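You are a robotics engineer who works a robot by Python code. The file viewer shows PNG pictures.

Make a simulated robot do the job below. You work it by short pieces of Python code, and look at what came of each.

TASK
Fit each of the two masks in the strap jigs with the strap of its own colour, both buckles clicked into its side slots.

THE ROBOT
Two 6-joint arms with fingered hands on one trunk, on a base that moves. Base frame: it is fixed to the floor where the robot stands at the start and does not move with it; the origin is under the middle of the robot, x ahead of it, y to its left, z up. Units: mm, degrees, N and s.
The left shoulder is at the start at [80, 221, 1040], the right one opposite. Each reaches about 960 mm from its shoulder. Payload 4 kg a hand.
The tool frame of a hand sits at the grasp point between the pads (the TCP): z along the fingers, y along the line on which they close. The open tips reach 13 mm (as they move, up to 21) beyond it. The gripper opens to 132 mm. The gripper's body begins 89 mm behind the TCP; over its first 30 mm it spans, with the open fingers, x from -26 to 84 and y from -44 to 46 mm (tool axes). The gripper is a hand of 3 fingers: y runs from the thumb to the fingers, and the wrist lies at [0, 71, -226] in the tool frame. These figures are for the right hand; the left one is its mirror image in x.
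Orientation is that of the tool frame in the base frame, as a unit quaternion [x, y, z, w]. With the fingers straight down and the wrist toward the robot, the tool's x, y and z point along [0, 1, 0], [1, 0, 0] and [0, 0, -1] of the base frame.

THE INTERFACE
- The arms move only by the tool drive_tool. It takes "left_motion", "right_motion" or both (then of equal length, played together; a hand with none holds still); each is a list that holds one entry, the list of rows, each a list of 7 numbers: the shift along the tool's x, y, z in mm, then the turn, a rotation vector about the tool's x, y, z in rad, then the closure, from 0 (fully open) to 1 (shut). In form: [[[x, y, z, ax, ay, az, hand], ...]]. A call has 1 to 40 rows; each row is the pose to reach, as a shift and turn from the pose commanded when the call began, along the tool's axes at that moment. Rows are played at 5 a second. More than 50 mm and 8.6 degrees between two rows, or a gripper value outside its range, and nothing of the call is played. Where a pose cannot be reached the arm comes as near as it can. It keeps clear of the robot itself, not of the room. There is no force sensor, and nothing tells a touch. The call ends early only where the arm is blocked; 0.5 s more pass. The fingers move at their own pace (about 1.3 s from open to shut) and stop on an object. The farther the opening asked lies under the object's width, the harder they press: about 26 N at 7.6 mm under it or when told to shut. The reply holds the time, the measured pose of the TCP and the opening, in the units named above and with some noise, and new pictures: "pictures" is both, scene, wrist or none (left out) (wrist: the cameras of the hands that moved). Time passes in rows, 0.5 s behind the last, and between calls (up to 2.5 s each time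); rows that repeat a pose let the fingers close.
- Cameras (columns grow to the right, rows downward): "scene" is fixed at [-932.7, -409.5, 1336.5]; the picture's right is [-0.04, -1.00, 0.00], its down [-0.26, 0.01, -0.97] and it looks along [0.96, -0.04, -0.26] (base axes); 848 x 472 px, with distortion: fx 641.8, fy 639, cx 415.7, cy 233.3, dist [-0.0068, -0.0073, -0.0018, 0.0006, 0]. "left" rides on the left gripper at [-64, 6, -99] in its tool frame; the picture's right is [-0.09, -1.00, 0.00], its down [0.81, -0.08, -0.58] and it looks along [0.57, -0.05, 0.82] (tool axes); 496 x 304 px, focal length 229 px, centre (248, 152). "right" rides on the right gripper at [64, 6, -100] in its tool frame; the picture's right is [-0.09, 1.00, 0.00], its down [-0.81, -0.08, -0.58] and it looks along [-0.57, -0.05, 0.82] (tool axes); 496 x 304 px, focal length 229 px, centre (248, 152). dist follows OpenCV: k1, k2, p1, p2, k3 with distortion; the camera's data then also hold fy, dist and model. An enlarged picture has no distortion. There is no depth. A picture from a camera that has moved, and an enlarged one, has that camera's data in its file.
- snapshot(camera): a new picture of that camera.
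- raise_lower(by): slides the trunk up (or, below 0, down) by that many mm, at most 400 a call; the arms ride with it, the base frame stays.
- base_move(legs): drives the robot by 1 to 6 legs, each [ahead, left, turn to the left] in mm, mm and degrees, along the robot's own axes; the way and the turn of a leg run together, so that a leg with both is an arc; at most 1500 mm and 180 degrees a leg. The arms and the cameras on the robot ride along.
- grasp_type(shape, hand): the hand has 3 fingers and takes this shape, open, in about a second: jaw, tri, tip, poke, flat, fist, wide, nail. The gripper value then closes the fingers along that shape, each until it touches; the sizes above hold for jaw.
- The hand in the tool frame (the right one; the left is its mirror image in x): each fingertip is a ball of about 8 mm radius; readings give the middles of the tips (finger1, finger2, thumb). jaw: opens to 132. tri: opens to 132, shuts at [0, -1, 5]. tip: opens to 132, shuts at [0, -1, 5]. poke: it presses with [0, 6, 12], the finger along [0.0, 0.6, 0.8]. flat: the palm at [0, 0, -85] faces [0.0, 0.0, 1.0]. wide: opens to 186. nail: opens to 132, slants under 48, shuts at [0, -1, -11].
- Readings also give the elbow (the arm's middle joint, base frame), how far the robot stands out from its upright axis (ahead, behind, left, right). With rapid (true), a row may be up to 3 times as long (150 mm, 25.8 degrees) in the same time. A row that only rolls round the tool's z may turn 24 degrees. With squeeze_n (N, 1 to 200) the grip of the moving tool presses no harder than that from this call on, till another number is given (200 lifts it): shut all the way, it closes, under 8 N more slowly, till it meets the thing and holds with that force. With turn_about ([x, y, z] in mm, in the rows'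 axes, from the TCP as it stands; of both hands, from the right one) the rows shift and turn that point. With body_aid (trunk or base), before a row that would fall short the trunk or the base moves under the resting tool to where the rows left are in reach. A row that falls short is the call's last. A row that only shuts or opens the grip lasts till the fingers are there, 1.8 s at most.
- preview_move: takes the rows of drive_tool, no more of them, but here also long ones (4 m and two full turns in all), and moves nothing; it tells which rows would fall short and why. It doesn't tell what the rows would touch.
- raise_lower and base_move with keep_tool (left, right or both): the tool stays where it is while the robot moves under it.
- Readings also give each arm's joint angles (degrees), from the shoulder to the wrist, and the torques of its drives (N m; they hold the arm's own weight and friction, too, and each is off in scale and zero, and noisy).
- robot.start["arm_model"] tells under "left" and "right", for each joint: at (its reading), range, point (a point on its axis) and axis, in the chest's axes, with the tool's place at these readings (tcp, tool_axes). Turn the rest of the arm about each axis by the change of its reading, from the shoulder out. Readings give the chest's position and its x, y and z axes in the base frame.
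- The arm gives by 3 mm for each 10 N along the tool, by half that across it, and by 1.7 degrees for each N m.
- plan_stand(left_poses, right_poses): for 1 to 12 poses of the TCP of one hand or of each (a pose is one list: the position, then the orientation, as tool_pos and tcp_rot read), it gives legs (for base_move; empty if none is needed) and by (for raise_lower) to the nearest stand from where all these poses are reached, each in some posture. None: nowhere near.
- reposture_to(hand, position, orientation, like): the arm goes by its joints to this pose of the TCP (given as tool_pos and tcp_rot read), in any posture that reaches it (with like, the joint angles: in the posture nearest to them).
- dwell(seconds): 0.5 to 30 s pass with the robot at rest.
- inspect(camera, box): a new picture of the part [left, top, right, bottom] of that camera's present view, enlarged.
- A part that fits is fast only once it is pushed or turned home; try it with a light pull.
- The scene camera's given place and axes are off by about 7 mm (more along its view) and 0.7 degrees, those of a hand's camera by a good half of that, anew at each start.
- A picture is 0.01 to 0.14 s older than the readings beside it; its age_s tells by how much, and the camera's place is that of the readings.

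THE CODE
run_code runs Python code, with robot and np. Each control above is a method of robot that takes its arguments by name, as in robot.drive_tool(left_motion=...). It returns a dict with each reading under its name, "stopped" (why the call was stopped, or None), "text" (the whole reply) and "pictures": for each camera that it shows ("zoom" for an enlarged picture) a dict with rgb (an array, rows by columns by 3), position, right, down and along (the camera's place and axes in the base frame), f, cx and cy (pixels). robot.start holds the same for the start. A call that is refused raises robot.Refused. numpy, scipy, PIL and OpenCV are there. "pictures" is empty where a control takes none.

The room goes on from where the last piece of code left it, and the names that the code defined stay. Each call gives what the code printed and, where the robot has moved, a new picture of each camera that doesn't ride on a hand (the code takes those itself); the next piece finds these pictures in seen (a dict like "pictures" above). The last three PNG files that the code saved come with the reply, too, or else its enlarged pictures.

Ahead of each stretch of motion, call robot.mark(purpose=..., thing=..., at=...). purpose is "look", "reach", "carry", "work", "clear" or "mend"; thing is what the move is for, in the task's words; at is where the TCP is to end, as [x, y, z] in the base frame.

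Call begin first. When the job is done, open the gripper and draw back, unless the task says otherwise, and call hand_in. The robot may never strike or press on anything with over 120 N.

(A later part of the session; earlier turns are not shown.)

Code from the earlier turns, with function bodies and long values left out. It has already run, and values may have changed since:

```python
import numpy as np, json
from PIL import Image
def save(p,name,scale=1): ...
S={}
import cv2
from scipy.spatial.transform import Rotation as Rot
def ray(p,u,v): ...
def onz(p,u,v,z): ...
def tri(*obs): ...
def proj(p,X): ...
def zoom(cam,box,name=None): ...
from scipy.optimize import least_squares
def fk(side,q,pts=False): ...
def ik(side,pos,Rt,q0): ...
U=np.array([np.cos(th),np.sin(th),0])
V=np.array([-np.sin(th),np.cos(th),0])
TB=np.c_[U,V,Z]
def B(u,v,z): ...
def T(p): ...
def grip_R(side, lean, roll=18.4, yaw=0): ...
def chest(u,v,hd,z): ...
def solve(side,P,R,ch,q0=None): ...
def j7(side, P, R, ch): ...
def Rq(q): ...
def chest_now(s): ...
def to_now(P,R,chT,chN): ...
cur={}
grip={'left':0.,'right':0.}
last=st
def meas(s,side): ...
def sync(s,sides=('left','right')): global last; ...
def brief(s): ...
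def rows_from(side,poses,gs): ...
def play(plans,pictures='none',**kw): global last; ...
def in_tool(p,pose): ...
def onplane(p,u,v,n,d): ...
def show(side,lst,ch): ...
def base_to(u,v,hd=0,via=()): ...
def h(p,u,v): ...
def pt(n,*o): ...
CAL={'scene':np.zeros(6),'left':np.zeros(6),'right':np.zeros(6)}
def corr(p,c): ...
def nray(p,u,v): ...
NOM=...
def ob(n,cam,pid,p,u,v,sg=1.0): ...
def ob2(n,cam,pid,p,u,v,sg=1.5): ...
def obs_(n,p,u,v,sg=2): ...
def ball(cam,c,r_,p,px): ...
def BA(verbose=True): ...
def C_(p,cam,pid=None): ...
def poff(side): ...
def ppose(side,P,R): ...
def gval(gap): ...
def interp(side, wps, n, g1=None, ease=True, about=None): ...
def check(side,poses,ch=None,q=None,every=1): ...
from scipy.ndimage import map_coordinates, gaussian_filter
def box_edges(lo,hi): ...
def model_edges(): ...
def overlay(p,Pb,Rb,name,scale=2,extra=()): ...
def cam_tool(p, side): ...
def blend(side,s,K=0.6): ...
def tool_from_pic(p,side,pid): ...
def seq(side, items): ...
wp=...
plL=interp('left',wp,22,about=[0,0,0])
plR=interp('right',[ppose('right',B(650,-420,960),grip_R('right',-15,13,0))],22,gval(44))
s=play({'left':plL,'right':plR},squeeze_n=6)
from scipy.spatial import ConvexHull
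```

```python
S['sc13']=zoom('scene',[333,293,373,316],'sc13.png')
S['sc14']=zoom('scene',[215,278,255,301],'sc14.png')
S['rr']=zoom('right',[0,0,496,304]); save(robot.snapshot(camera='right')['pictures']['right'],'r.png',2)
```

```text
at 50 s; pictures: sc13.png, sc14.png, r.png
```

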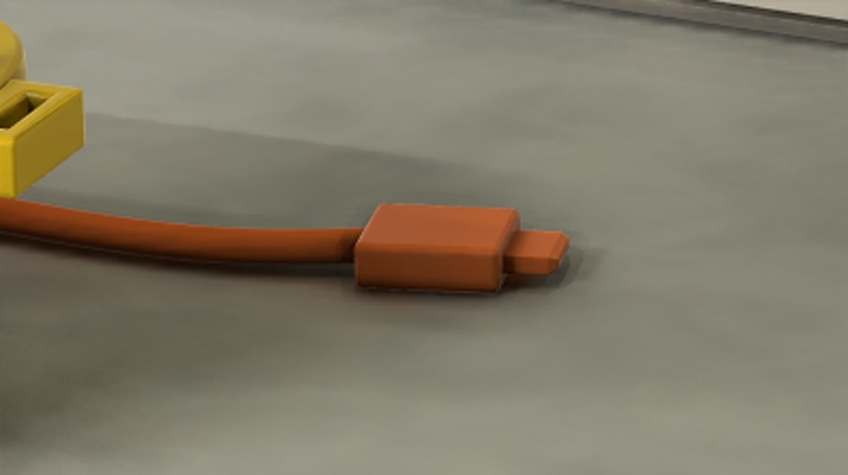

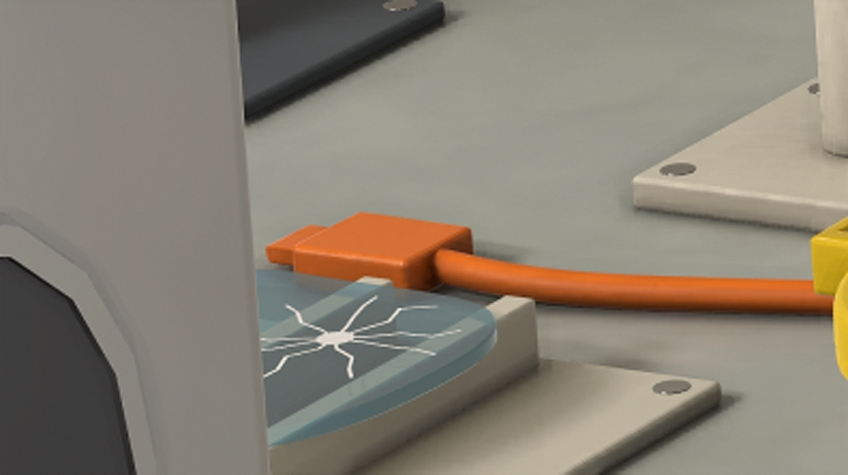

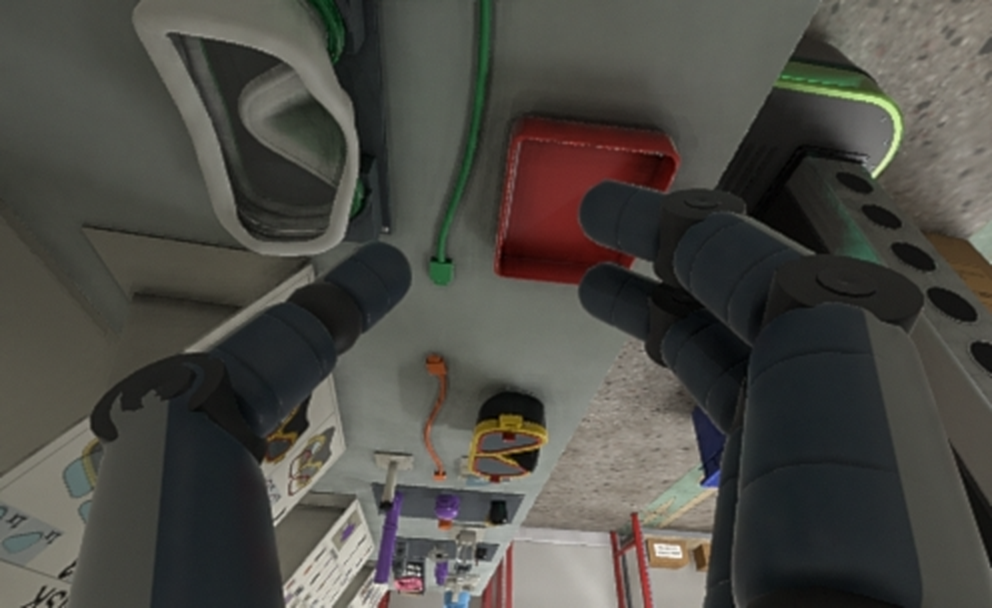

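```python
DIM=dict(W=10.,L=12.,T=4.,tw=6.,tl=9.,tt=1.6)
def verts(D):
    b=0.5; vb=[]
    for sx in(-1,1):
        for sy in(-1,1):
            for sz in(-1,1):
                c=np.array([D['W'],D['L'],D['T']])
                for k in range(3):
                    v=c-b; v[k]=c[k]; vb.append(v*[sx,sy,sz])
    vt=[]
    for sx in(-1,1):
        for sz in(-1,1):
            vt+=[[sx*D['tw'],D['L']-1,sz*D['tt']],[sx*D['tw'],D['L']+D['tl']-1.2,sz*D['tt']],[sx*(D['tw']-.8),D['L']+D['tl'],sz*(D['tt']-.8)]]
    return np.array(vb),np.array(vt)
def projm(p,X):
    d=X-p['position']; z=d@p['along']
    return np.c_[p['cx']+p['f']*(d@p['right'])/z,p['cy']+p['f']*(d@p['down'])/z]
def sdist(p,Pb,Rb,pts,D=None):
    out=[]
    for v in verts(D or DIM):
        eq=ConvexHull(projm(p,Pb+v@Rb.T)).equations
        out.append((pts@eq[:,:2].T+eq[:,2]).max(1))
    return np.minimum(*out)
def colour_map(p,col):
    im=gaussian_filter(np.asarray(p['rgb'],float),(0.7,0.7,0)); r_,g_,b_=im[...,0],im[...,1],im[...,2]
    if col=='orange': return (r_-g_)/(r_+g_+12)/0.36
    return (g_-r_)/(r_+g_+12)/0.42
def outline(p,col,thr=0.5,roi=None,keep_fingers=False):
    m=colour_map(p,col); mk=(m>thr).astype(np.uint8)
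    mk=cv2.morphologyEx(mk,cv2.MORPH_OPEN,np.ones((3,3),np.uint8))
    cs,_=cv2.findContours(mk,cv2.RETR_EXTERNAL,cv2.CHAIN_APPROX_NONE)
    ms=gaussian_filter(mk.astype(float),2); gy,gx=np.gradient(ms); im=np.asarray(p['rgb'],float); H,W_=mk.shape; P=[]
    for c in cs:
        if len(c)<40: continue
        for x,y in c[::3,0]:
            if x<8 or y<8 or x>W_-9 or y>H-9: continue
            n=-np.array([gx[y,x],gy[y,x]]); n/=np.linalg.norm(n)+1e-9
            o=np.array([x,y])+7*n; c_=im[int(round(o[1])),int(round(o[0]))]
            if not keep_fingers and c_[2]>c_[1]-1 and c_.max()<135: continue
            P.append(np.array([x,y])+0.5+0.5*n)
    P=np.array(P)
    if roi is not None: P=P[(P[:,0]>roi[0])&(P[:,0]<roi[2])&(P[:,1]>roi[1])&(P[:,1]<roi[3])]
    return P
def fit_buckle(views,Pb,Rb,free=(1,1,1,1,1,1),prior=(8,8,8,25,25,25),shift=None,scales=(1.5,.6,.25),dims=()):
    # views: (picture with corrected camera, outline points). shift: per-view sigma (mm) of a free image shift
    x=np.zeros(6+2*len(views)+len(dims)); fr=np.array(free,float); shift=shift or [1e-3]*len(views)
    def unpack(x):
        D=dict(DIM); D.update({k:DIM[k]+x[6+2*len(views)+i] for i,k in enumerate(dims)})
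        return Pb+Rb@(x[:3]*fr[:3]),Rb@Rot.from_rotvec(np.radians(x[3:6]*fr[3:])).as_matrix(),D
    def res(x):
        P,R,D=unpack(x); o=[]
        for i,(p,pts) in enumerate(views):
            k=((P-p['position'])@p['along'])/p['f']
            o.append(sdist(p,P+p['right']*x[6+2*i]+p['down']*x[7+2*i],R,pts,D)*k)
        return o
    for sc in scales:
        for it in range(3):
            w=[1/(1+(r_/sc)**2)*np.sqrt(40/max(len(r_),40))/.15 for r_ in res(x)]
            f=lambda x:np.concatenate([a*b for a,b in zip(res(x),w)]+[x[:6]/prior,x[6:6+2*len(views)]/np.repeat(shift,2),x[6+2*len(views):]/2])
            sol=least_squares(f,x,diff_step=None,max_nfev=15); x=sol.x
    P,R,D=unpack(x); rs=res(x)
    sd=np.sqrt(np.diag(np.linalg.inv(sol.jac.T@sol.jac)))
    print('fit inl',[f'{(np.abs(r_)<.4).sum()}/{len(r_)} rms {np.sqrt(np.mean(r_[np.abs(r_)<.4]**2)):.2f}' for r_ in rs],'sd',sd[:6],'shifts',x[6:6+2*len(views)])
    fit_buckle.shifts=[views[i][0]['right']*x[6+2*i]+views[i][0]['down']*x[7+2*i] for i in range(len(views))]
    return (P,R,D) if dims else (P,R)
def draw(p,Pb,Rb,pts=None,scale=1,D=None,extra=()):
    im=cv2.resize(np.ascontiguousarray(p['rgb']).astype(np.uint8),None,fx=scale,fy=scale,interpolation=cv2.INTER_CUBIC)
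    def ln(a,b,c): 
        a,b=(projm(p,np.array([a,b]))*scale-.5)*16; cv2.line(im,tuple(a.round().astype(int).tolist()),tuple(b.round().astype(int).tolist()),c,1,cv2.LINE_AA,4)
    D=D or DIM
    if Pb is not None:
        cb=Rb.T@(p['position']-Pb)
        for E in (box_edges([-D['W'],-D['L'],-D['T']],[D['W'],D['L'],D['T']]),box_edges([-D['tw'],D['L'],-D['tt']],[D['tw'],D['L']+D['tl'],D['tt']])):
            for a,b,n1,n2 in E:
                if n1@(cb-a)>0 or n2@(cb-a)>0: ln(Pb+Rb@a,Pb+Rb@b,(0,255,255))
    for a,b in extra: ln(a,b,(255,255,0))
    if pts is not None:
        for x,y in pts: cv2.circle(im,(int(x*scale),int(y*scale)),1,(255,0,255),-1)
    return im
def montage(ims,name,cols=2):
    H=max(i.shape[0] for i in ims); W_=max(i.shape[1] for i in ims); rows=(len(ims)+cols-1)//cols
    M=np.zeros((H*rows,W_*cols,3),np.uint8)
    for k,i in enumerate(ims): M[k//cols*H:k//cols*H+i.shape[0],k%cols*W_:k%cols*W_+i.shape[1]]=i
    Image.fromarray(M).save(name)
def flatR(yaw): return Rot.from_euler('z',yaw,degrees=True).as_matrix()@TB
vs=[C_(S['ob7'],'left','L7'),C_(S['ob8'],'left','L8'),C_(S['ob9'],'left'),C_(S['oR'],'scene')]
views=[(p,outline(p,'orange',keep_fingers=True)) for p in vs]
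P,R,D=fit_buckle(views,B(683,-52,753),flatR(182),free=(1,1,0,0,0,1),shift=[1,1,1,3],dims=('W','L','T','tw','tl','tt'))
print(T(P),D)
montage([draw(p,P+sh,R,pts,D=D) for (p,pts),sh in zip(views,fit_buckle.shifts)],'ov.png')
```

```text
fit inl ['160/214 rms 0.13', '130/133 rms 0.13', '180/227 rms 0.14', '126/500 rms 0.16'] sd [ 0.57  0.54  8.   25.   25.    0.12] shifts [-0.36 -0.02 -0.35 -0.1   0.71  0.01 -0.92  0.07]
[683.22 -52.44 753.  ] {'W': np.float64(10.132240560465725), 'L': np.float64(11.91388318611414), 'T': np.float64(3.9352102438173895), 'tw': np.float64(6.221750104611882), 'tl': np.float64(9.121681148299803), 'tt': np.float64(1.6063441313678342)}
at 50 s; pictures: ov.png
```

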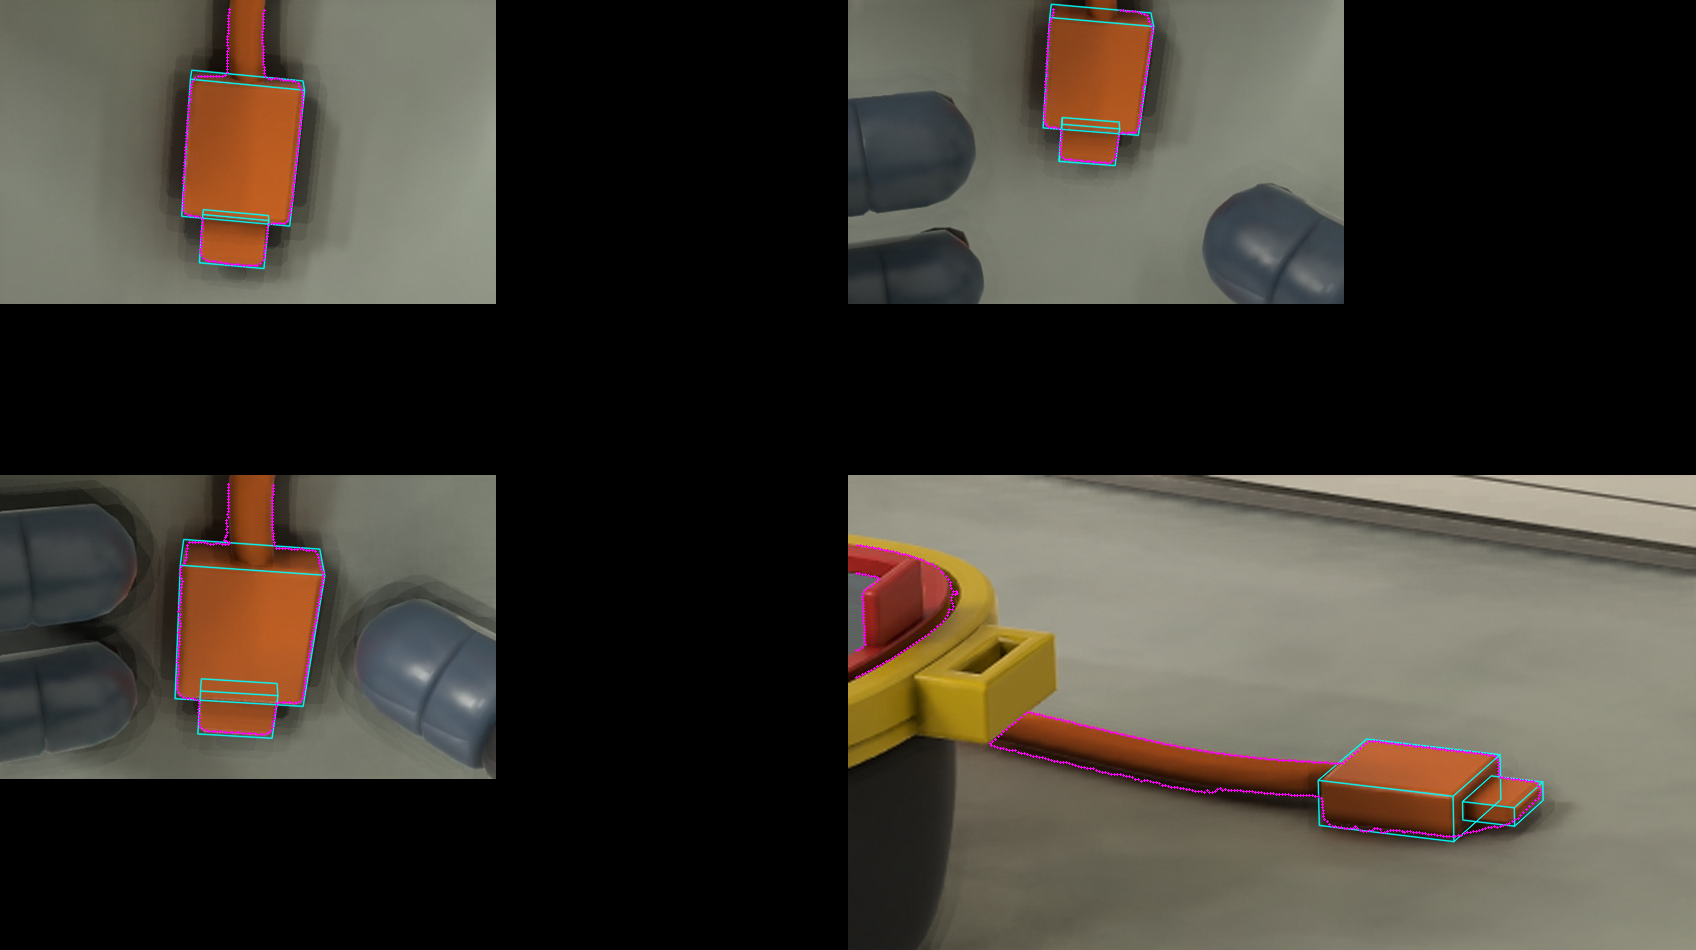

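```python
DIM.update(W=10.1,L=12.,T=3.95,tw=6.15,tl=9.1,tt=1.6)
def toolcam(p,side):
    q=corr(NOM[side],CAL[side]); q.update({k:p[k] for k in ('f','cx','cy','rgb')}); return q
ims=[]
for k in ['ob9','ob10','ob11']:
    p=toolcam(S[k],'left'); pts=outline(p,'orange')
    Rb0=np.c_[[0,1,0],[1,0,0],[0,0,-1]].astype(float)
    P,R=fit_buckle([(p,pts)],np.array([0,-1,-5.]),Rb0,prior=(5,5,5,5,5,10))
    print(k,P,np.degrees(Rot.from_matrix(Rb0.T@R).as_rotvec()))
    ims.append(draw(p,P,R,pts))
montage(ims,'ov.png')
```

```text
fit inl ['181/227 rms 0.11'] sd [0.06 0.22 0.36 0.55 0.8  0.23] shifts [-0.  0.]
ob9 [ 1.49  0.15 -4.17] [ 0.61 -1.35 -0.22]
fit inl ['136/217 rms 0.14'] sd [0.07 0.29 0.49 0.64 0.82 0.27] shifts [-0.  0.]
ob10 [ 0.81 -0.91 -5.09] [ 0.13 -1.39  1.04]
fit inl ['131/184 rms 0.10'] sd [0.08 0.32 0.56 0.77 0.9  0.35] shifts [-0.  0.]
ob11 [ 2.23 -0.99 -1.89] [ 2.91 -4.06 -0.03]
at 50 s; pictures: ov.png
```

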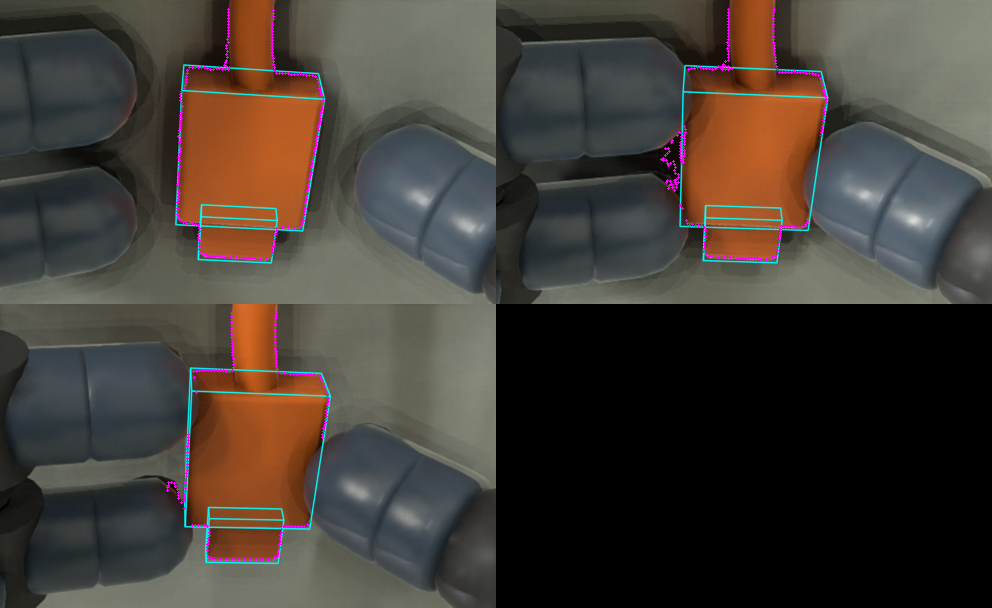

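```python
p=C_(S['sc13'],'scene'); pts=outline(p,'orange',roi=(345,150,600,320),keep_fingers=True)
P,R=fit_buckle([(p,pts)],B(686,-50,753.5),flatR(192),free=(1,1,0,0,0,1),prior=(30,30,8,25,25,25),scales=(5,1.5,.6,.25))
def yaw_of(R): w=TB.T@R[:,0]; return np.degrees(np.arctan2(w[1],w[0]))
print(T(P),yaw_of(R)); yb=yaw_of(R)%360-180
robot.mark(purpose='mend',thing='orange strap: pick the slipped buckle again',at=(P+[0,0,45]).tolist())
s=robot.grasp_type(shape='tip',hand='left'); grip['left']=0.; last=s
blend('left',s,0.6)
pl=interp('left',[(P+[0,0,170]+V*10,grip_R('left',-12,0,yb*.8)),(P+[0,0,45],grip_R('left',0,0,yb))],17,gval(34),about=[0,0,0]); check('left',pl[0])
s=play({'left':pl},squeeze_n=200); blend('left',s,0.5)
def look(side,X,half=45,name=None):
    p=robot.snapshot(camera=side)['pictures'][side]
    c=proj(C_(p,side),X); W_,H=(848,472) if side=='scene' else (496,304); hh=half*H/W_
    x0=np.clip(c[0]-half,0,W_-2*half); y0=np.clip(c[1]-hh,0,H-2*hh)
    return zoom(side,[x0,y0,x0+2*half,y0+2*hh],name)
S['ob13']=look('left',P,70)
p=C_(S['ob13'],'left'); pts=outline(p,'orange')
P2,R2_=fit_buckle([(p,pts)],P,R,free=(1,1,0,0,0,1),prior=(30,30,8,25,25,25),scales=(5,1.5,.6,.25)); print(T(P2),yaw_of(R2_))
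montage([draw(p,P2,R2_,pts,2)],'ov.png',1)
```

```text
fit inl ['132/171 rms 0.19'] sd [ 0.11  0.08  8.   25.   25.    0.49] shifts [-0.  0.]
[679.56 -52.86 753.5 ] -165.7395154863994
left q min [ -36.   12.   75.  -32.  -87. -140.    0.] max [  -6.   19.  126.   34.  -67. -124.    0.] end [ -36.   17.   75.  -32.  -67. -124.    0.]
left err [ 0.96  2.41 -0.8 ] 0.31 deg
fit inl ['143/204 rms 0.14'] sd [ 0.04  0.07  8.   25.   25.    0.23] shifts [ 0. -0.]
[682.06 -53.06 753.5 ] -166.01090146986732
at 55 s; pictures: scene, ov.png
```

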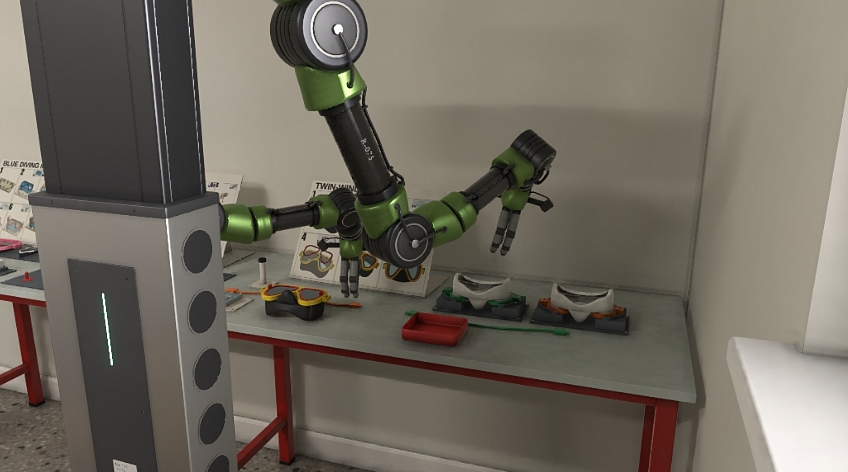

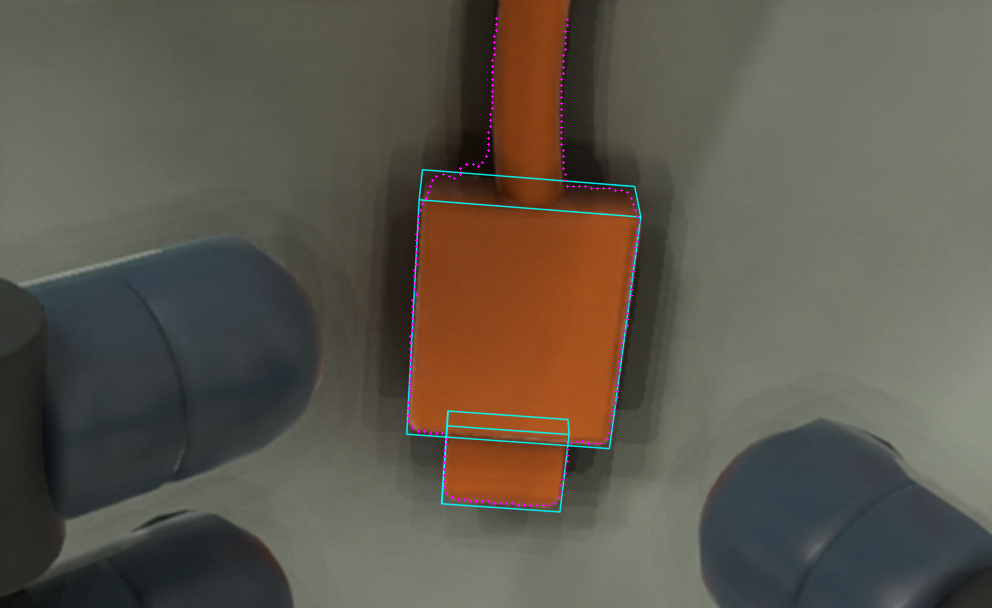

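```python
pt_,Rt_=tool_from_pic(S['ob13'],'left',None); print(T(pt_),T(cur['left'][0]))
d=P2-pt_; d[2]=0; tgt=cur['left'][0]+d; tgt[2]=759.7; Rg=grip_R('left',0,0,yaw_of(R2_)%360-180)
tgt=tgt+Rg@np.array([0,0.5,0])
pl=interp('left',[(tgt,Rg)],6,gval(25),about=[0,0,0])
s=play({'left':pl}); print(s['left_fingertips'])
def inhand(side,col,P0,R0_,prior=(5,5,5,8,8,10),box=None):
    z=zoom(side,box or [175,90,325,182]); p=toolcam(z,side); pts=outline(p,col)
    P,R=fit_buckle([(p,pts)],np.array(P0,float),R0_,prior=prior)
    print('in hand',P,np.degrees(Rot.from_matrix(R0_.T@R).as_rotvec())); return P,R,draw(p,P,R,pts)
ims=[inhand('left','orange',[0,0,9],Rb0)[2]]
s=play({'left':([(tgt,Rg)]*2,[1.,1.])},squeeze_n=6); print(s['time_s'],s['left_finger_gap'],s['left_fingertips'])
ims.append(inhand('left','orange',[0,0,9],Rb0)[2])
robot.mark(purpose='carry',thing='orange strap',at=(tgt+[0,0,18]).tolist())
s=play({'left':([(tgt+[0,0,z],Rg) for z in (5,11,18)],[1.]*3)}); print(s['time_s'],s['left_finger_gap'],s['left_fingertips'])
ims.append(inhand('left','orange',[0,0,9],Rb0)[2])
s=robot.dwell(seconds=1.5); print(s['time_s'],s['left_finger_gap'],s['left_fingertips'])
ims.append(inhand('left','orange',[0,0,9],Rb0)[2])
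montage(ims,'ov.png')
S['sc15']=look('scene',tgt+[0,0,15],25,'sc15.png')
```

```text
[680.64 -51.1  798.23] [680.03 -51.65 798.1 ]
left err [0.58 0.91 4.1 ] 0.27 deg
[[-12.5, 20.0, 4.7], [12.2, 21.6, 4.8], [0.2, -21.9, 3.4]]
fit inl ['167/216 rms 0.13'] sd [0.06 0.22 0.43 0.68 0.87 0.24] shifts [-0. -0.]
in hand [ 0.09  0.41 11.96] [ 0.22 -1.66 -0.37]
left err [0.63 0.5  3.5 ] 0.12 deg
58.0 21.8 [[-12.8, 15.5, 3.1], [11.7, 16.8, 4.3], [0.1, -16.7, 2.6]]
fit inl ['121/164 rms 0.12'] sd [0.09 0.35 0.7  0.91 0.97 0.33] shifts [ 0. -0.]
in hand [-0.13 -0.59 11.77] [ 0.65 -1.48 -1.04]
left err [-0.46  0.82  1.1 ] 0.12 deg
59.2 20.1 [[-12.0, 16.8, 4.7], [12.1, 16.1, 4.3], [0.1, -16.7, 2.6]]
fit inl ['124/150 rms 0.10'] sd [0.05 0.21 0.43 0.69 0.79 0.23] shifts [ 0. -0.]
in hand [ 0.04 -0.87 13.39] [ 2.27  0.23 -1.39]
60.7 20.1 [[-12.0, 16.8, 4.7], [12.1, 16.1, 4.3], [0.1, -16.7, 2.6]]
fit inl ['125/151 rms 0.10'] sd [0.06 0.21 0.44 0.69 0.79 0.23] shifts [ 0. -0.]
in hand [-0.02 -0.86 13.28] [ 2.16  0.29 -1.36]
at 61 s; pictures: scene, ov.png, sc15.png
```

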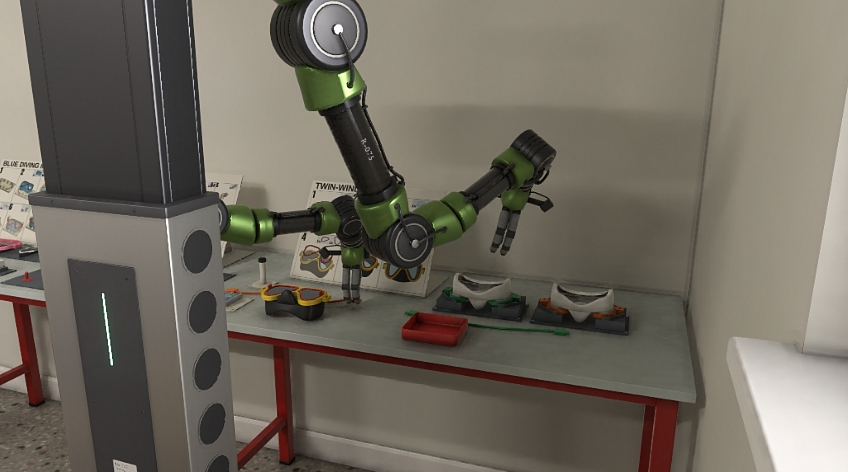

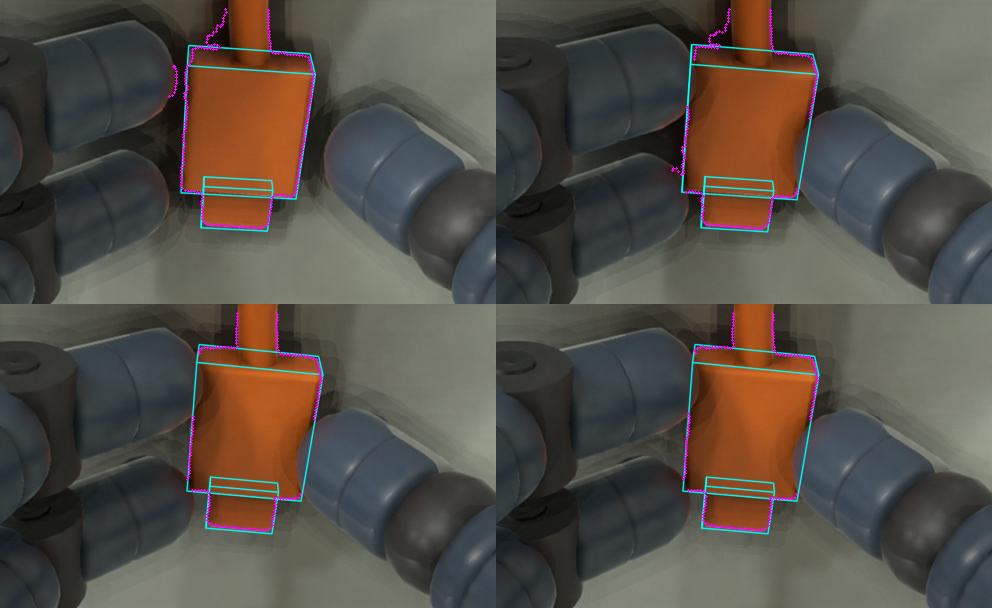

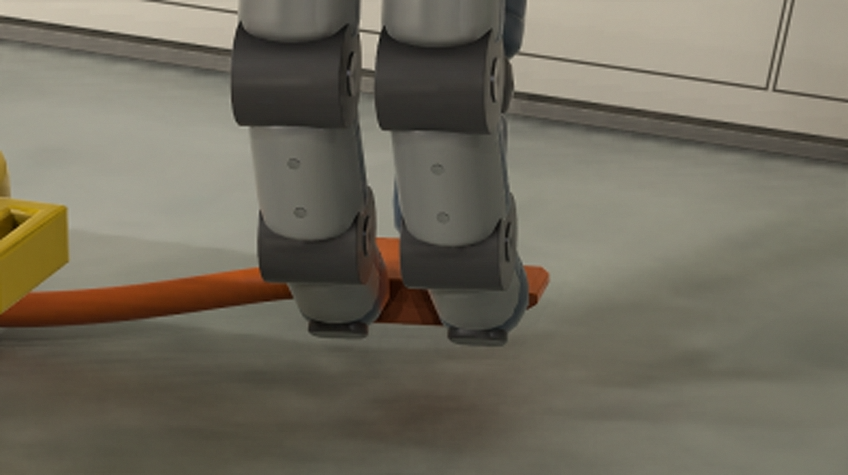

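```python
blend('left',last,0.4)
pl=interp('left',[(B(684,-35,860),grip_R('left',-12,0,12))],9,about=[0,0,0])
s=play({'left':pl}); print(s['time_s'],s['left_finger_gap'],s['left_fingertips'])
Ph,Rh,im=inhand('left','orange',[0,0,12],Rb0); montage([im],'ov.png',1)
S['sc16']=zoom('scene',[270,240,400,320],'sc16.png')
```

```text
left err [ 1.74 -1.6  -0.7 ] 0.35 deg
63.0 20.1 [[-12.0, 16.8, 4.7], [12.1, 16.1, 4.3], [0.1, -16.7, 2.6]]
fit inl ['130/155 rms 0.09'] sd [0.05 0.21 0.43 0.66 0.77 0.24] shifts [ 0. -0.]
in hand [ 0.56 -0.92 14.25] [ 2.04  0.45 -1.5 ]
at 63 s; pictures: scene, ov.png, sc16.png
```

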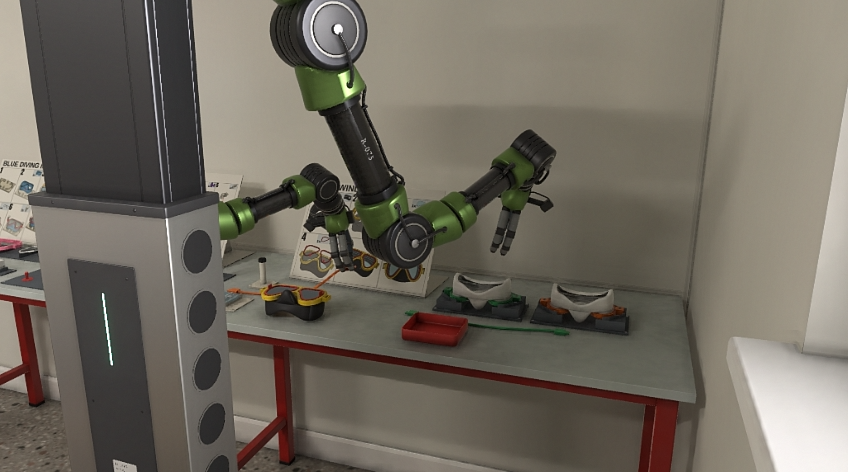

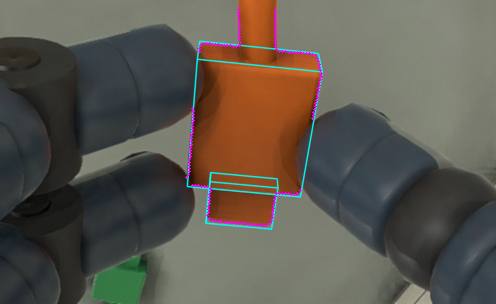

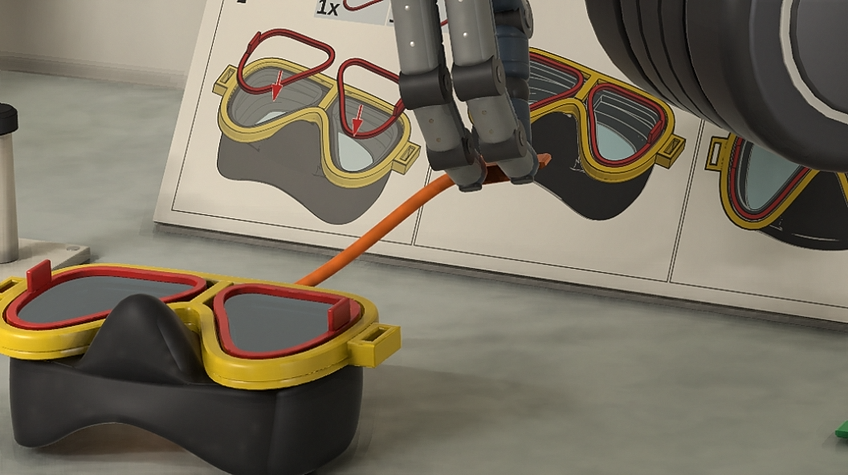

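```python
pl=interp('left',[(B(684,10,970),grip_R('left',-45,0,6))],11,about=[0,0,0]); check('left',pl[0])
s=play({'left':pl}); print(s['time_s'],s['left_finger_gap'],s['left_fingertips'])
ims=[inhand('left','orange',[0,0,12],Rb0)[2]]
if s['left_finger_gap']>15:
    pl=interp('left',[(B(680,25,1080),grip_R('left',-68,0,2)),(B(665,0,1185),grip_R('left',-78,0,0))],16,about=[0,0,0]); check('left',pl[0])
    s=play({'left':pl}); print(s['time_s'],s['left_finger_gap'],s['left_fingertips'])
    ims.append(inhand('left','orange',[0,0,12],Rb0)[2])
montage(ims,'ov.png')
S['sc17']=zoom('scene',[200,110,450,330],'sc17.png')
```

```text
left q min [ -28.    3.   94.  -18.  -67. -149.    0.] max [  -8.   10.  111.   24.  -62. -133.    0.] end [  -8.    3.  111.   24.  -62. -149.    0.]
left err [ 0.88 -0.36  0.7 ] 0.43 deg
65.7 0.1 [[-11.6, 5.3, 5.6], [11.8, 4.7, 6.5], [0.3, -6.5, 4.2]]
Traceback (most recent call last):
  File "code40", line 9, in inhand
    P,R=fit_buckle([(p,pts)],np.array(P0,float),R0_,prior=prior)
        ~~~~~~~~~~^^^^^^^^^^^^^^^^^^^^^^^^^^^^^^^^^^^^^^^^^^^^^^
  File "code37", line 59, in fit_buckle
    w=[1/(1+(r_/sc)**2)*np.sqrt(40/max(len(r_),40))/.15 for r_ in res(x)]
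                                                                  ~~~^^^
  File "code37", line 55, in res
    o.append(sdist(p,P+p['right']*x[6+2*i]+p['down']*x[7+2*i],R,pts,D)*k)
             ~~~~~^^^^^^^^^^^^^^^^^^^^^^^^^^^^^^^^^^^^^^^^^^^^^^^^^^^^
  File "code37", line 23, in sdist
    out.append((pts@eq[:,:2].T+eq[:,2]).max(1))
                ~~~^~~~~~~~~~~
ValueError: matmul: Input operand 1 has a mismatch in its core dimension 0, with gufunc signature (n?,k),(k,m?)->(n?,m?) (size 2 is different from 0)
at 66 s; pictures: scene, 115_zoom.png
```

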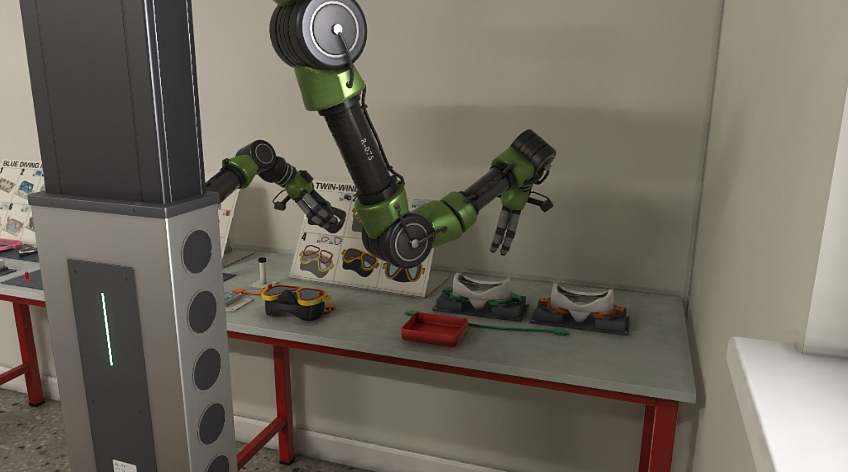

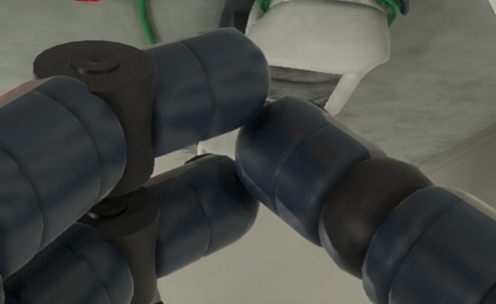

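```python
S['sc18']=zoom('scene',[215,260,375,335],'sc18.png')
save(robot.snapshot(camera='left')['pictures']['left'],'l.png',2)
S['rr']=look('right',B(660,50,755),60,'rr.png')
```

```text
at 66 s; pictures: sc18.png, l.png, rr.png
```

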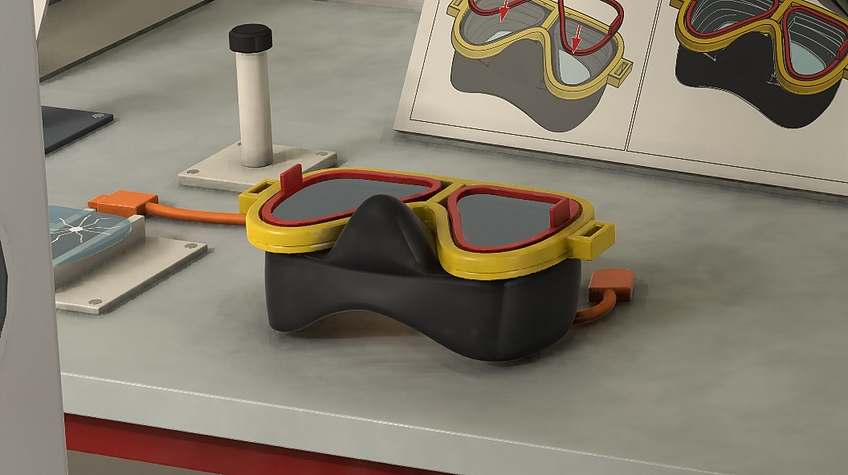

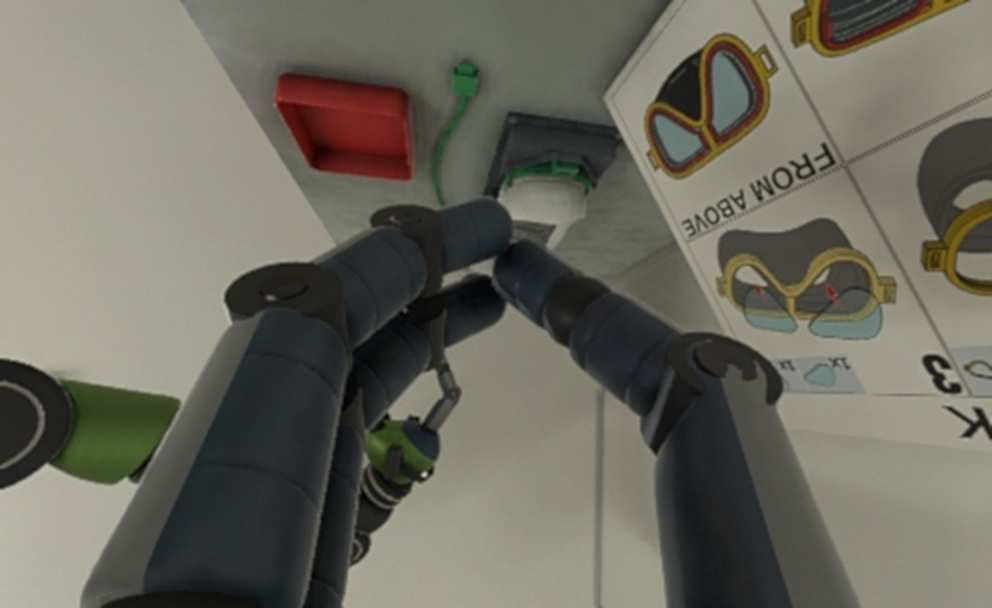

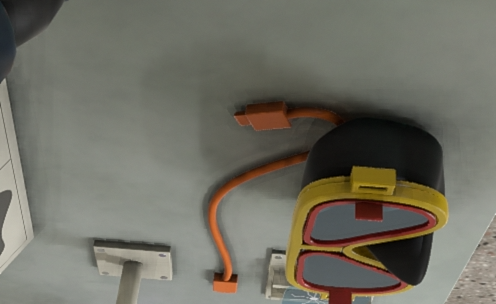

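```python
ps=C_(look('scene',B(690,10,754),20),'scene'); pr=C_(look('right',B(690,10,754),41),'right')
X,e=tri((C_(S['sc18'],'scene'),611,281),(C_(S['rr'],'right'),266,117)); print(T(X),e)
X[2]=753.3
views=[(ps,outline(ps,'orange',keep_fingers=True)),(pr,outline(pr,'orange',keep_fingers=True))]
views=[(p,pts[np.linalg.norm(pts-proj(p,X+U*4),axis=1)<21*p['f']/((X-p['position'])@p['along'])]) for p,pts in views]
P,R=fit_buckle(views,X,flatR(-85),free=(1,1,0,0,0,1),prior=(30,30,8,25,25,25),shift=[2,2],scales=(5,1.5,.6,.25)); print(T(P),yaw_of(R))
montage([draw(p,P+sh,R,pts) for (p,pts),sh in zip(views,fit_buckle.shifts)],'ov.png')
yb=yaw_of(R)%360-180; print(yb)
blend('left',last,0.6)
pl=interp('left',[(P+[0,0,150],grip_R('left',-10,0,yb*.8)),(P+[0,0,50],grip_R('left',0,0,yb))],20,gval(34),about=[0,0,0]); check('left',pl[0])
check('left',[(P+[0,0,7],grip_R('left',0,0,yb))])
```

```text
[651.87   0.05 755.56] [0.68, 0.68]
fit inl ['82/157 rms 0.17', '35/67 rms 0.26'] sd [ 1.88  1.85  8.   25.   25.    0.3 ] shifts [2.51 1.16 0.94 0.87]
[650.94   1.84 753.3 ] -66.62050889914985
113.37949110085015
left q min [ -35.    2.   55.  -43. -115. -146.    0.] max [ -9.  29. 117.  20. -62. -41.  36.] end [ -30.   29.   55.  -25. -115.  -41.   18.]
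left q min [ -31.   29.   49.  -24. -111.  -38.    0.] max [ -31.   29.   49.  -24. -111.  -38.    0.] end [ -31.   29.   49.  -24. -111.  -38.    0.]
at 66 s; pictures: ov.png
```

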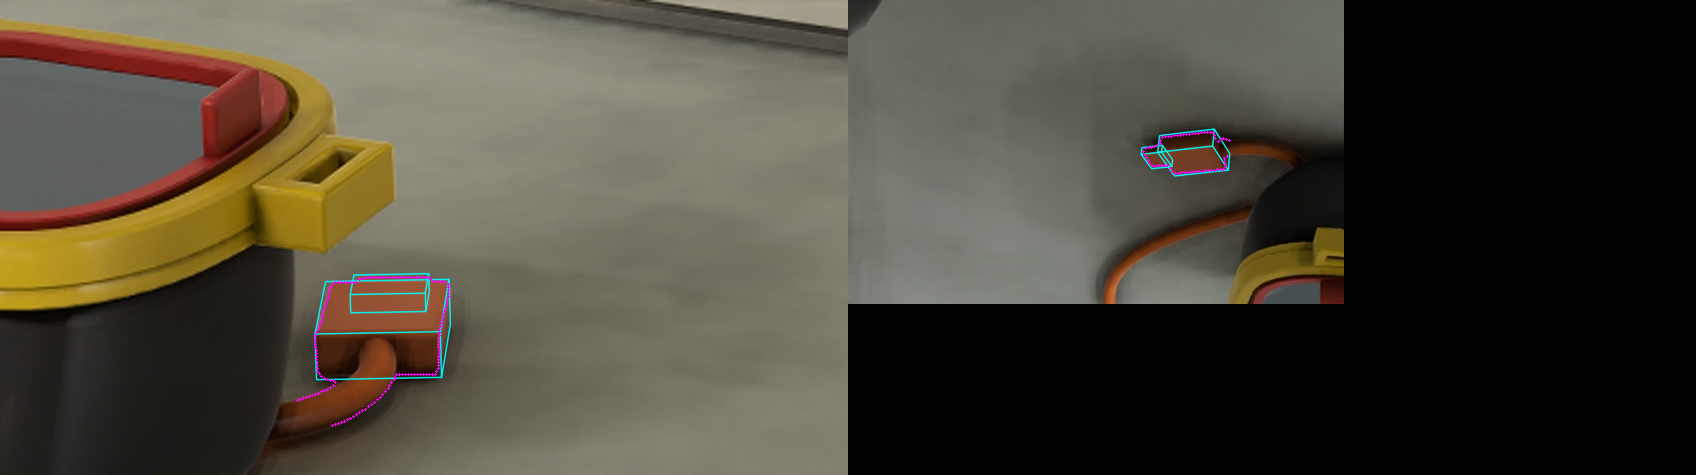

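```python
for zc in [1397,1470,1540]:
    ch=(chest_now(last)[0]*[1,1,0]+[0,0,zc],chest_now(last)[1])
    print(zc,[[q.round().tolist() for q in solve('left',B(669,304,z),grip_R('left',0,0,182),ch,[5,30,0,60,0,-100,-10])] for z in (760,800,850)],
      [q.round().tolist() for q in solve('left',B(669,304,760),grip_R('left',0,0,2),ch,[5,30,0,60,0,-60,160])],[q.round().tolist() for q in solve('left',B(669,304,760),grip_R('left',0,0,2),ch,[5,30,0,60,0,-60,-160])])
for vb in [120,170,220]:
    ch=chest(134,vb,0,1397); print(vb,j7('left',B(669,304,760),grip_R('left',0,0,2),ch),j7('left',B(742,254,840),grip_R('left',0,0,2),ch))
```

```text
1397 [[], [], []] [[12.0, 2.0, 0.0, 88.0, 8.0, -51.0, 167.0]] []
1470 [[[10.0, 42.0, 0.0, 12.0, -5.0, -94.0, -6.0]], [[10.0, 30.0, 0.0, 43.0, -5.0, -112.0, -8.0]], []] [[12.0, 5.0, 0.0, 72.0, 11.0, -38.0, 164.0]] []
1540 [[], [], [[10.0, 33.0, 0.0, 34.0, -5.0, -106.0, -7.0]]] [[12.0, 11.0, 0.0, 51.0, 17.0, -23.0, 157.0]] []
120 (array([ -5.9 ,   0.73,   0.  ,  89.23,  -6.57, -50.57, 190.25]), np.float64(2.0878878539926234e-13)) (array([-11.11,  13.  ,   0.  ,  87.34,  -9.54, -61.56, 194.7 ]), np.float64(5.381564519895702e-12))
170 (array([-13.17,   2.02,   0.  ,  87.76, -12.38, -51.59, 199.51]), np.float64(1.1338671530973538e-12)) (array([-17.02,  14.92,   0.  ,  84.7 , -13.7 , -62.03, 201.33]), np.float64(1.449263776417299e-13))
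220 (array([-20.03,   4.26,   0.  ,  85.13, -17.55, -52.99, 208.02]), np.float64(8.07167546656366e-12)) (array([-22.58,  17.65,   0.  ,  80.85, -17.52, -62.43, 207.65]), np.float64(4.394827876855642e-13))
at 66 s; pictures: none, as the robot has not moved
```

```python
robot.mark(purpose='mend',thing='orange strap: pick it by its free buckle',at=B(669,304,800).tolist())
s=robot.base_move(legs=base_to(134,165)); sync(s); print(T([*s['robot x, y, heading'][:2],0]))
pl=interp('left',[(B(669,280,900),grip_R('left',-12,0,2)),(B(668,304,805),grip_R('left',0,0,2))],12,gval(34),about=[0,0,0]); check('left',pl[0])
s=play({'left':pl},squeeze_n=200); blend('left',s,0.6); brief(s)
P=B(667,304,753.3)
S['ob19']=look('left',P,70)
p=C_(S['ob19'],'left'); pts=outline(p,'orange')
P2,R2_=fit_buckle([(p,pts)],P,flatR(0),free=(1,1,0,0,0,1),prior=(30,30,8,25,25,25),scales=(8,4,1.5,.6,.25)); print(T(P2),yaw_of(R2_))
montage([draw(p,P2,R2_,pts,2)],'ov.png',1)
save(robot.snapshot(camera='left')['pictures']['left'],'l.png',2)
S['rr']=look('right',B(640,50,755),60,'rr.png')
```

```text
[[-0.17419405014115769, 168.40011658370776, 0.1999999999999993]]
[129.35 173.11   0.  ]
left q min [ -13.    2.   95.  -11.  -71. -165.    0.] max [  -7.    4.  112.   23.  -59. -151.    0.] end [ -13.    2.   95.  -11.  -59. -162.    0.]
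left err [-1.66  1.52 -1.1 ] 0.31 deg
left uvz [666.34 305.52 803.9 ] gap 34.6 q [-13.0, 1.5, 0.0, 96.1, -11.3, -58.9, -162.7] tips [[-12.2, 24.3, 4.6], [11.5, 25.6, 4.7], [0.6, -25.9, 3.4]]
right uvz [ 654.84 -253.01  961.6 ] gap 44.5 q [36.4, 16.7, 0.0, 101.6, 40.3, -93.9, 147.3] tips [[12.1, 30.0, 4.5], [-12.4, 29.9, 5.1], [0.1, -30.8, 4.3]]
t 70.5 stopped None base [183.4, 114.2, -21.1] chest [187.1, 109.6, 1397.4]
fit inl ['114/116 rms 0.15'] sd [ 0.04  0.06  8.   25.   25.    0.23] shifts [-0. -0.]
[666.94 281.18 753.3 ] 0.23802003533592717
at 71 s; pictures: scene, ov.png, l.png, rr.png
```

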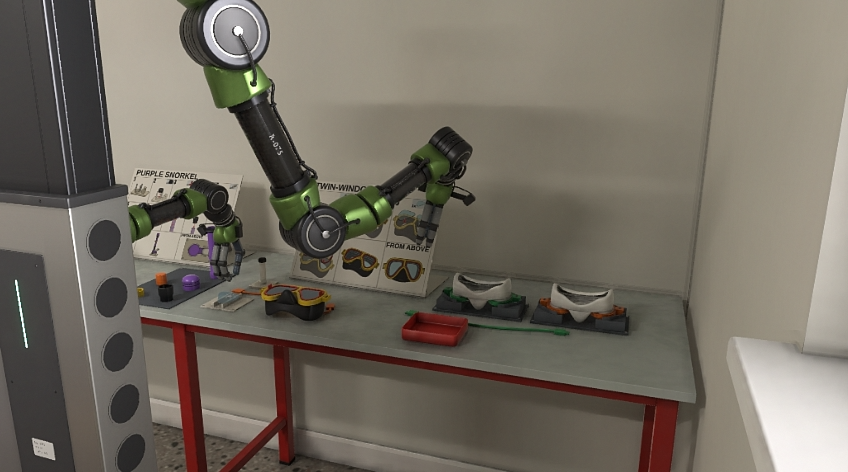

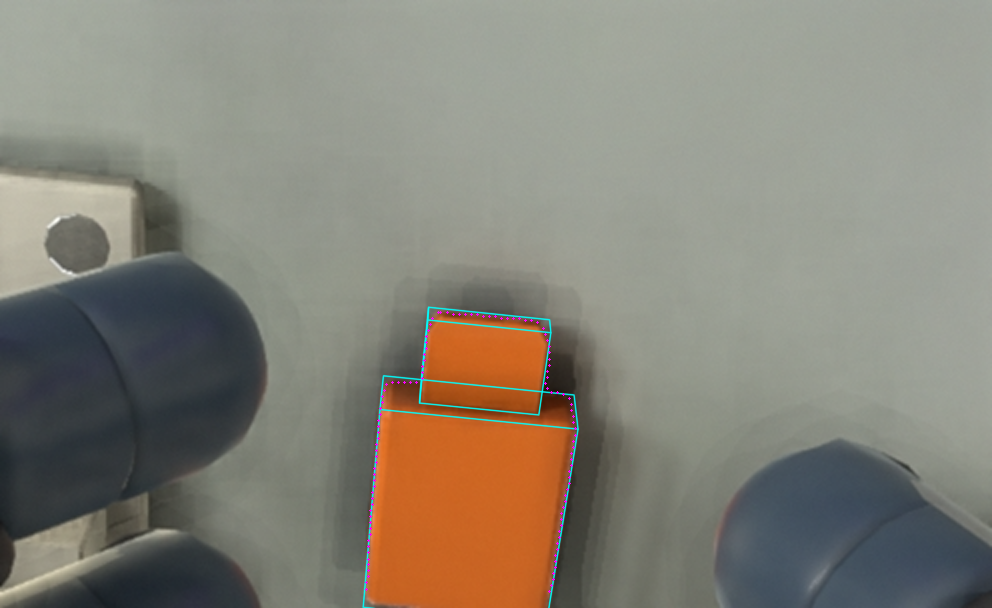

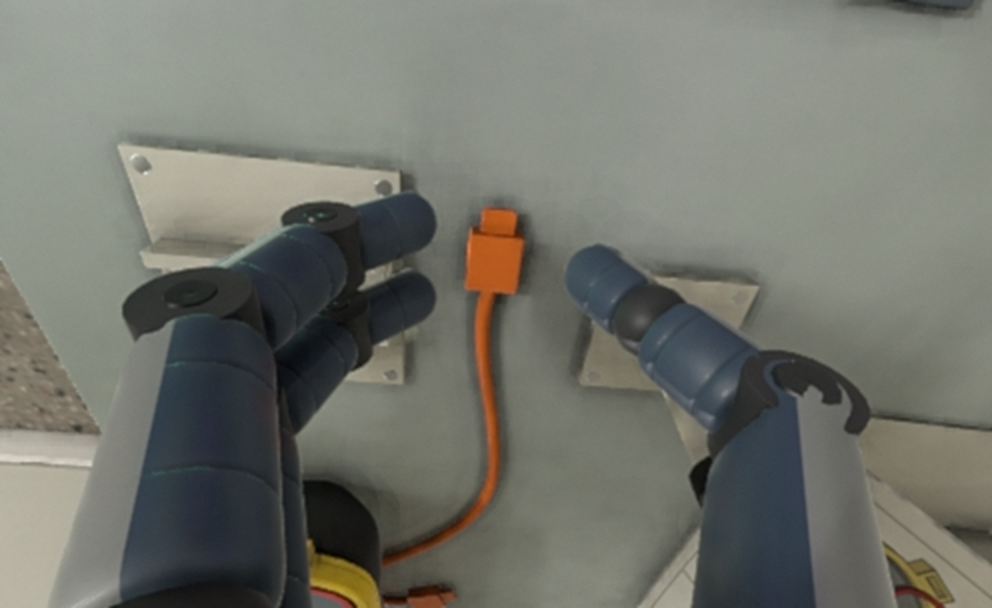

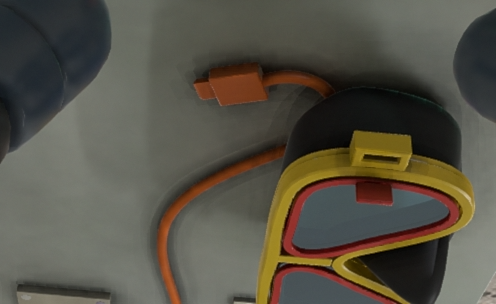

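```python
pt_,Rt_=tool_from_pic(S['ob19'],'left',None); print(T(pt_),T(cur['left'][0]))
d=P2-pt_; d[2]=0; tgt=cur['left'][0]+d; tgt[2]=760.0; Rg=grip_R('left',0,0,yaw_of(R2_))
tgt=tgt+Rg@np.array([1.0,0.5,0])   # body a little toward the tongue side of the fingers
pl=interp('left',[(tgt+[0,0,22],Rg),(tgt,Rg)],8,gval(25),about=[0,0,0])
s=play({'left':pl}); print(s['left_fingertips'])
Rb1=np.c_[[0,-1,0],[-1,0,0],[0,0,-1]].astype(float)
ims=[inhand('left','orange',[0,0,11],Rb1)[2]]
s=play({'left':([(tgt,Rg)]*2,[1.,1.])},squeeze_n=18); print(s['time_s'],s['left_finger_gap'],s['left_fingertips'])
ims.append(inhand('left','orange',[0,0,11],Rb1)[2])
robot.mark(purpose='carry',thing='orange strap',at=(tgt+[0,0,18]).tolist())
s=play({'left':([(tgt+[0,0,z],Rg) for z in (5,11,18)],[1.]*3)}); print(s['time_s'],s['left_finger_gap'],s['left_fingertips'])
try: ims.append(inhand('left','orange',[0,0,11],Rb1)[2])
except Exception as e: print(e)
montage(ims,'ov.png')
S['sc20']=look('scene',tgt+[0,0,15],25,'sc20.png')
```

```text
[665.88 304.98 804.06] [667.   304.91 804.34]
left err [ 0.61 -1.57  2.8 ] 0.12 deg
[[-12.0, 19.0, 4.8], [11.8, 19.2, 3.5], [-0.1, -19.3, 3.1]]
fit inl ['147/221 rms 0.15'] sd [0.06 0.32 0.63 2.   1.12 0.29] shifts [-0. -0.]
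in hand [-1.28  0.86 12.03] [-0.92  2.09 -0.85]
left err [ 0.38 -1.55  3.2 ] 0.17 deg
73.8 15.9 [[-11.7, 15.3, 4.8], [11.4, 15.0, 5.0], [0.6, -15.1, 2.7]]
fit inl ['85/168 rms 0.13'] sd [0.08 0.28 0.57 2.4  1.33 0.33] shifts [ 0. -0.]
in hand [-1.52 -0.58 12.79] [-2.9   1.68 -3.08]
left err [-0.85 -0.32  0.7 ] 0.21 deg
75.0 10.4 [[-12.2, 12.9, 4.7], [11.8, 7.0, 2.6], [0.2, -8.4, 1.5]]
fit inl ['67/100 rms 0.11'] sd [0.11 0.21 0.46 1.53 1.3  0.49] shifts [-0. -0.]
in hand [-2.87  1.3  17.9 ] [ -0.52  -4.79 -10.04]
at 75 s; pictures: scene, ov.png, sc20.png
```

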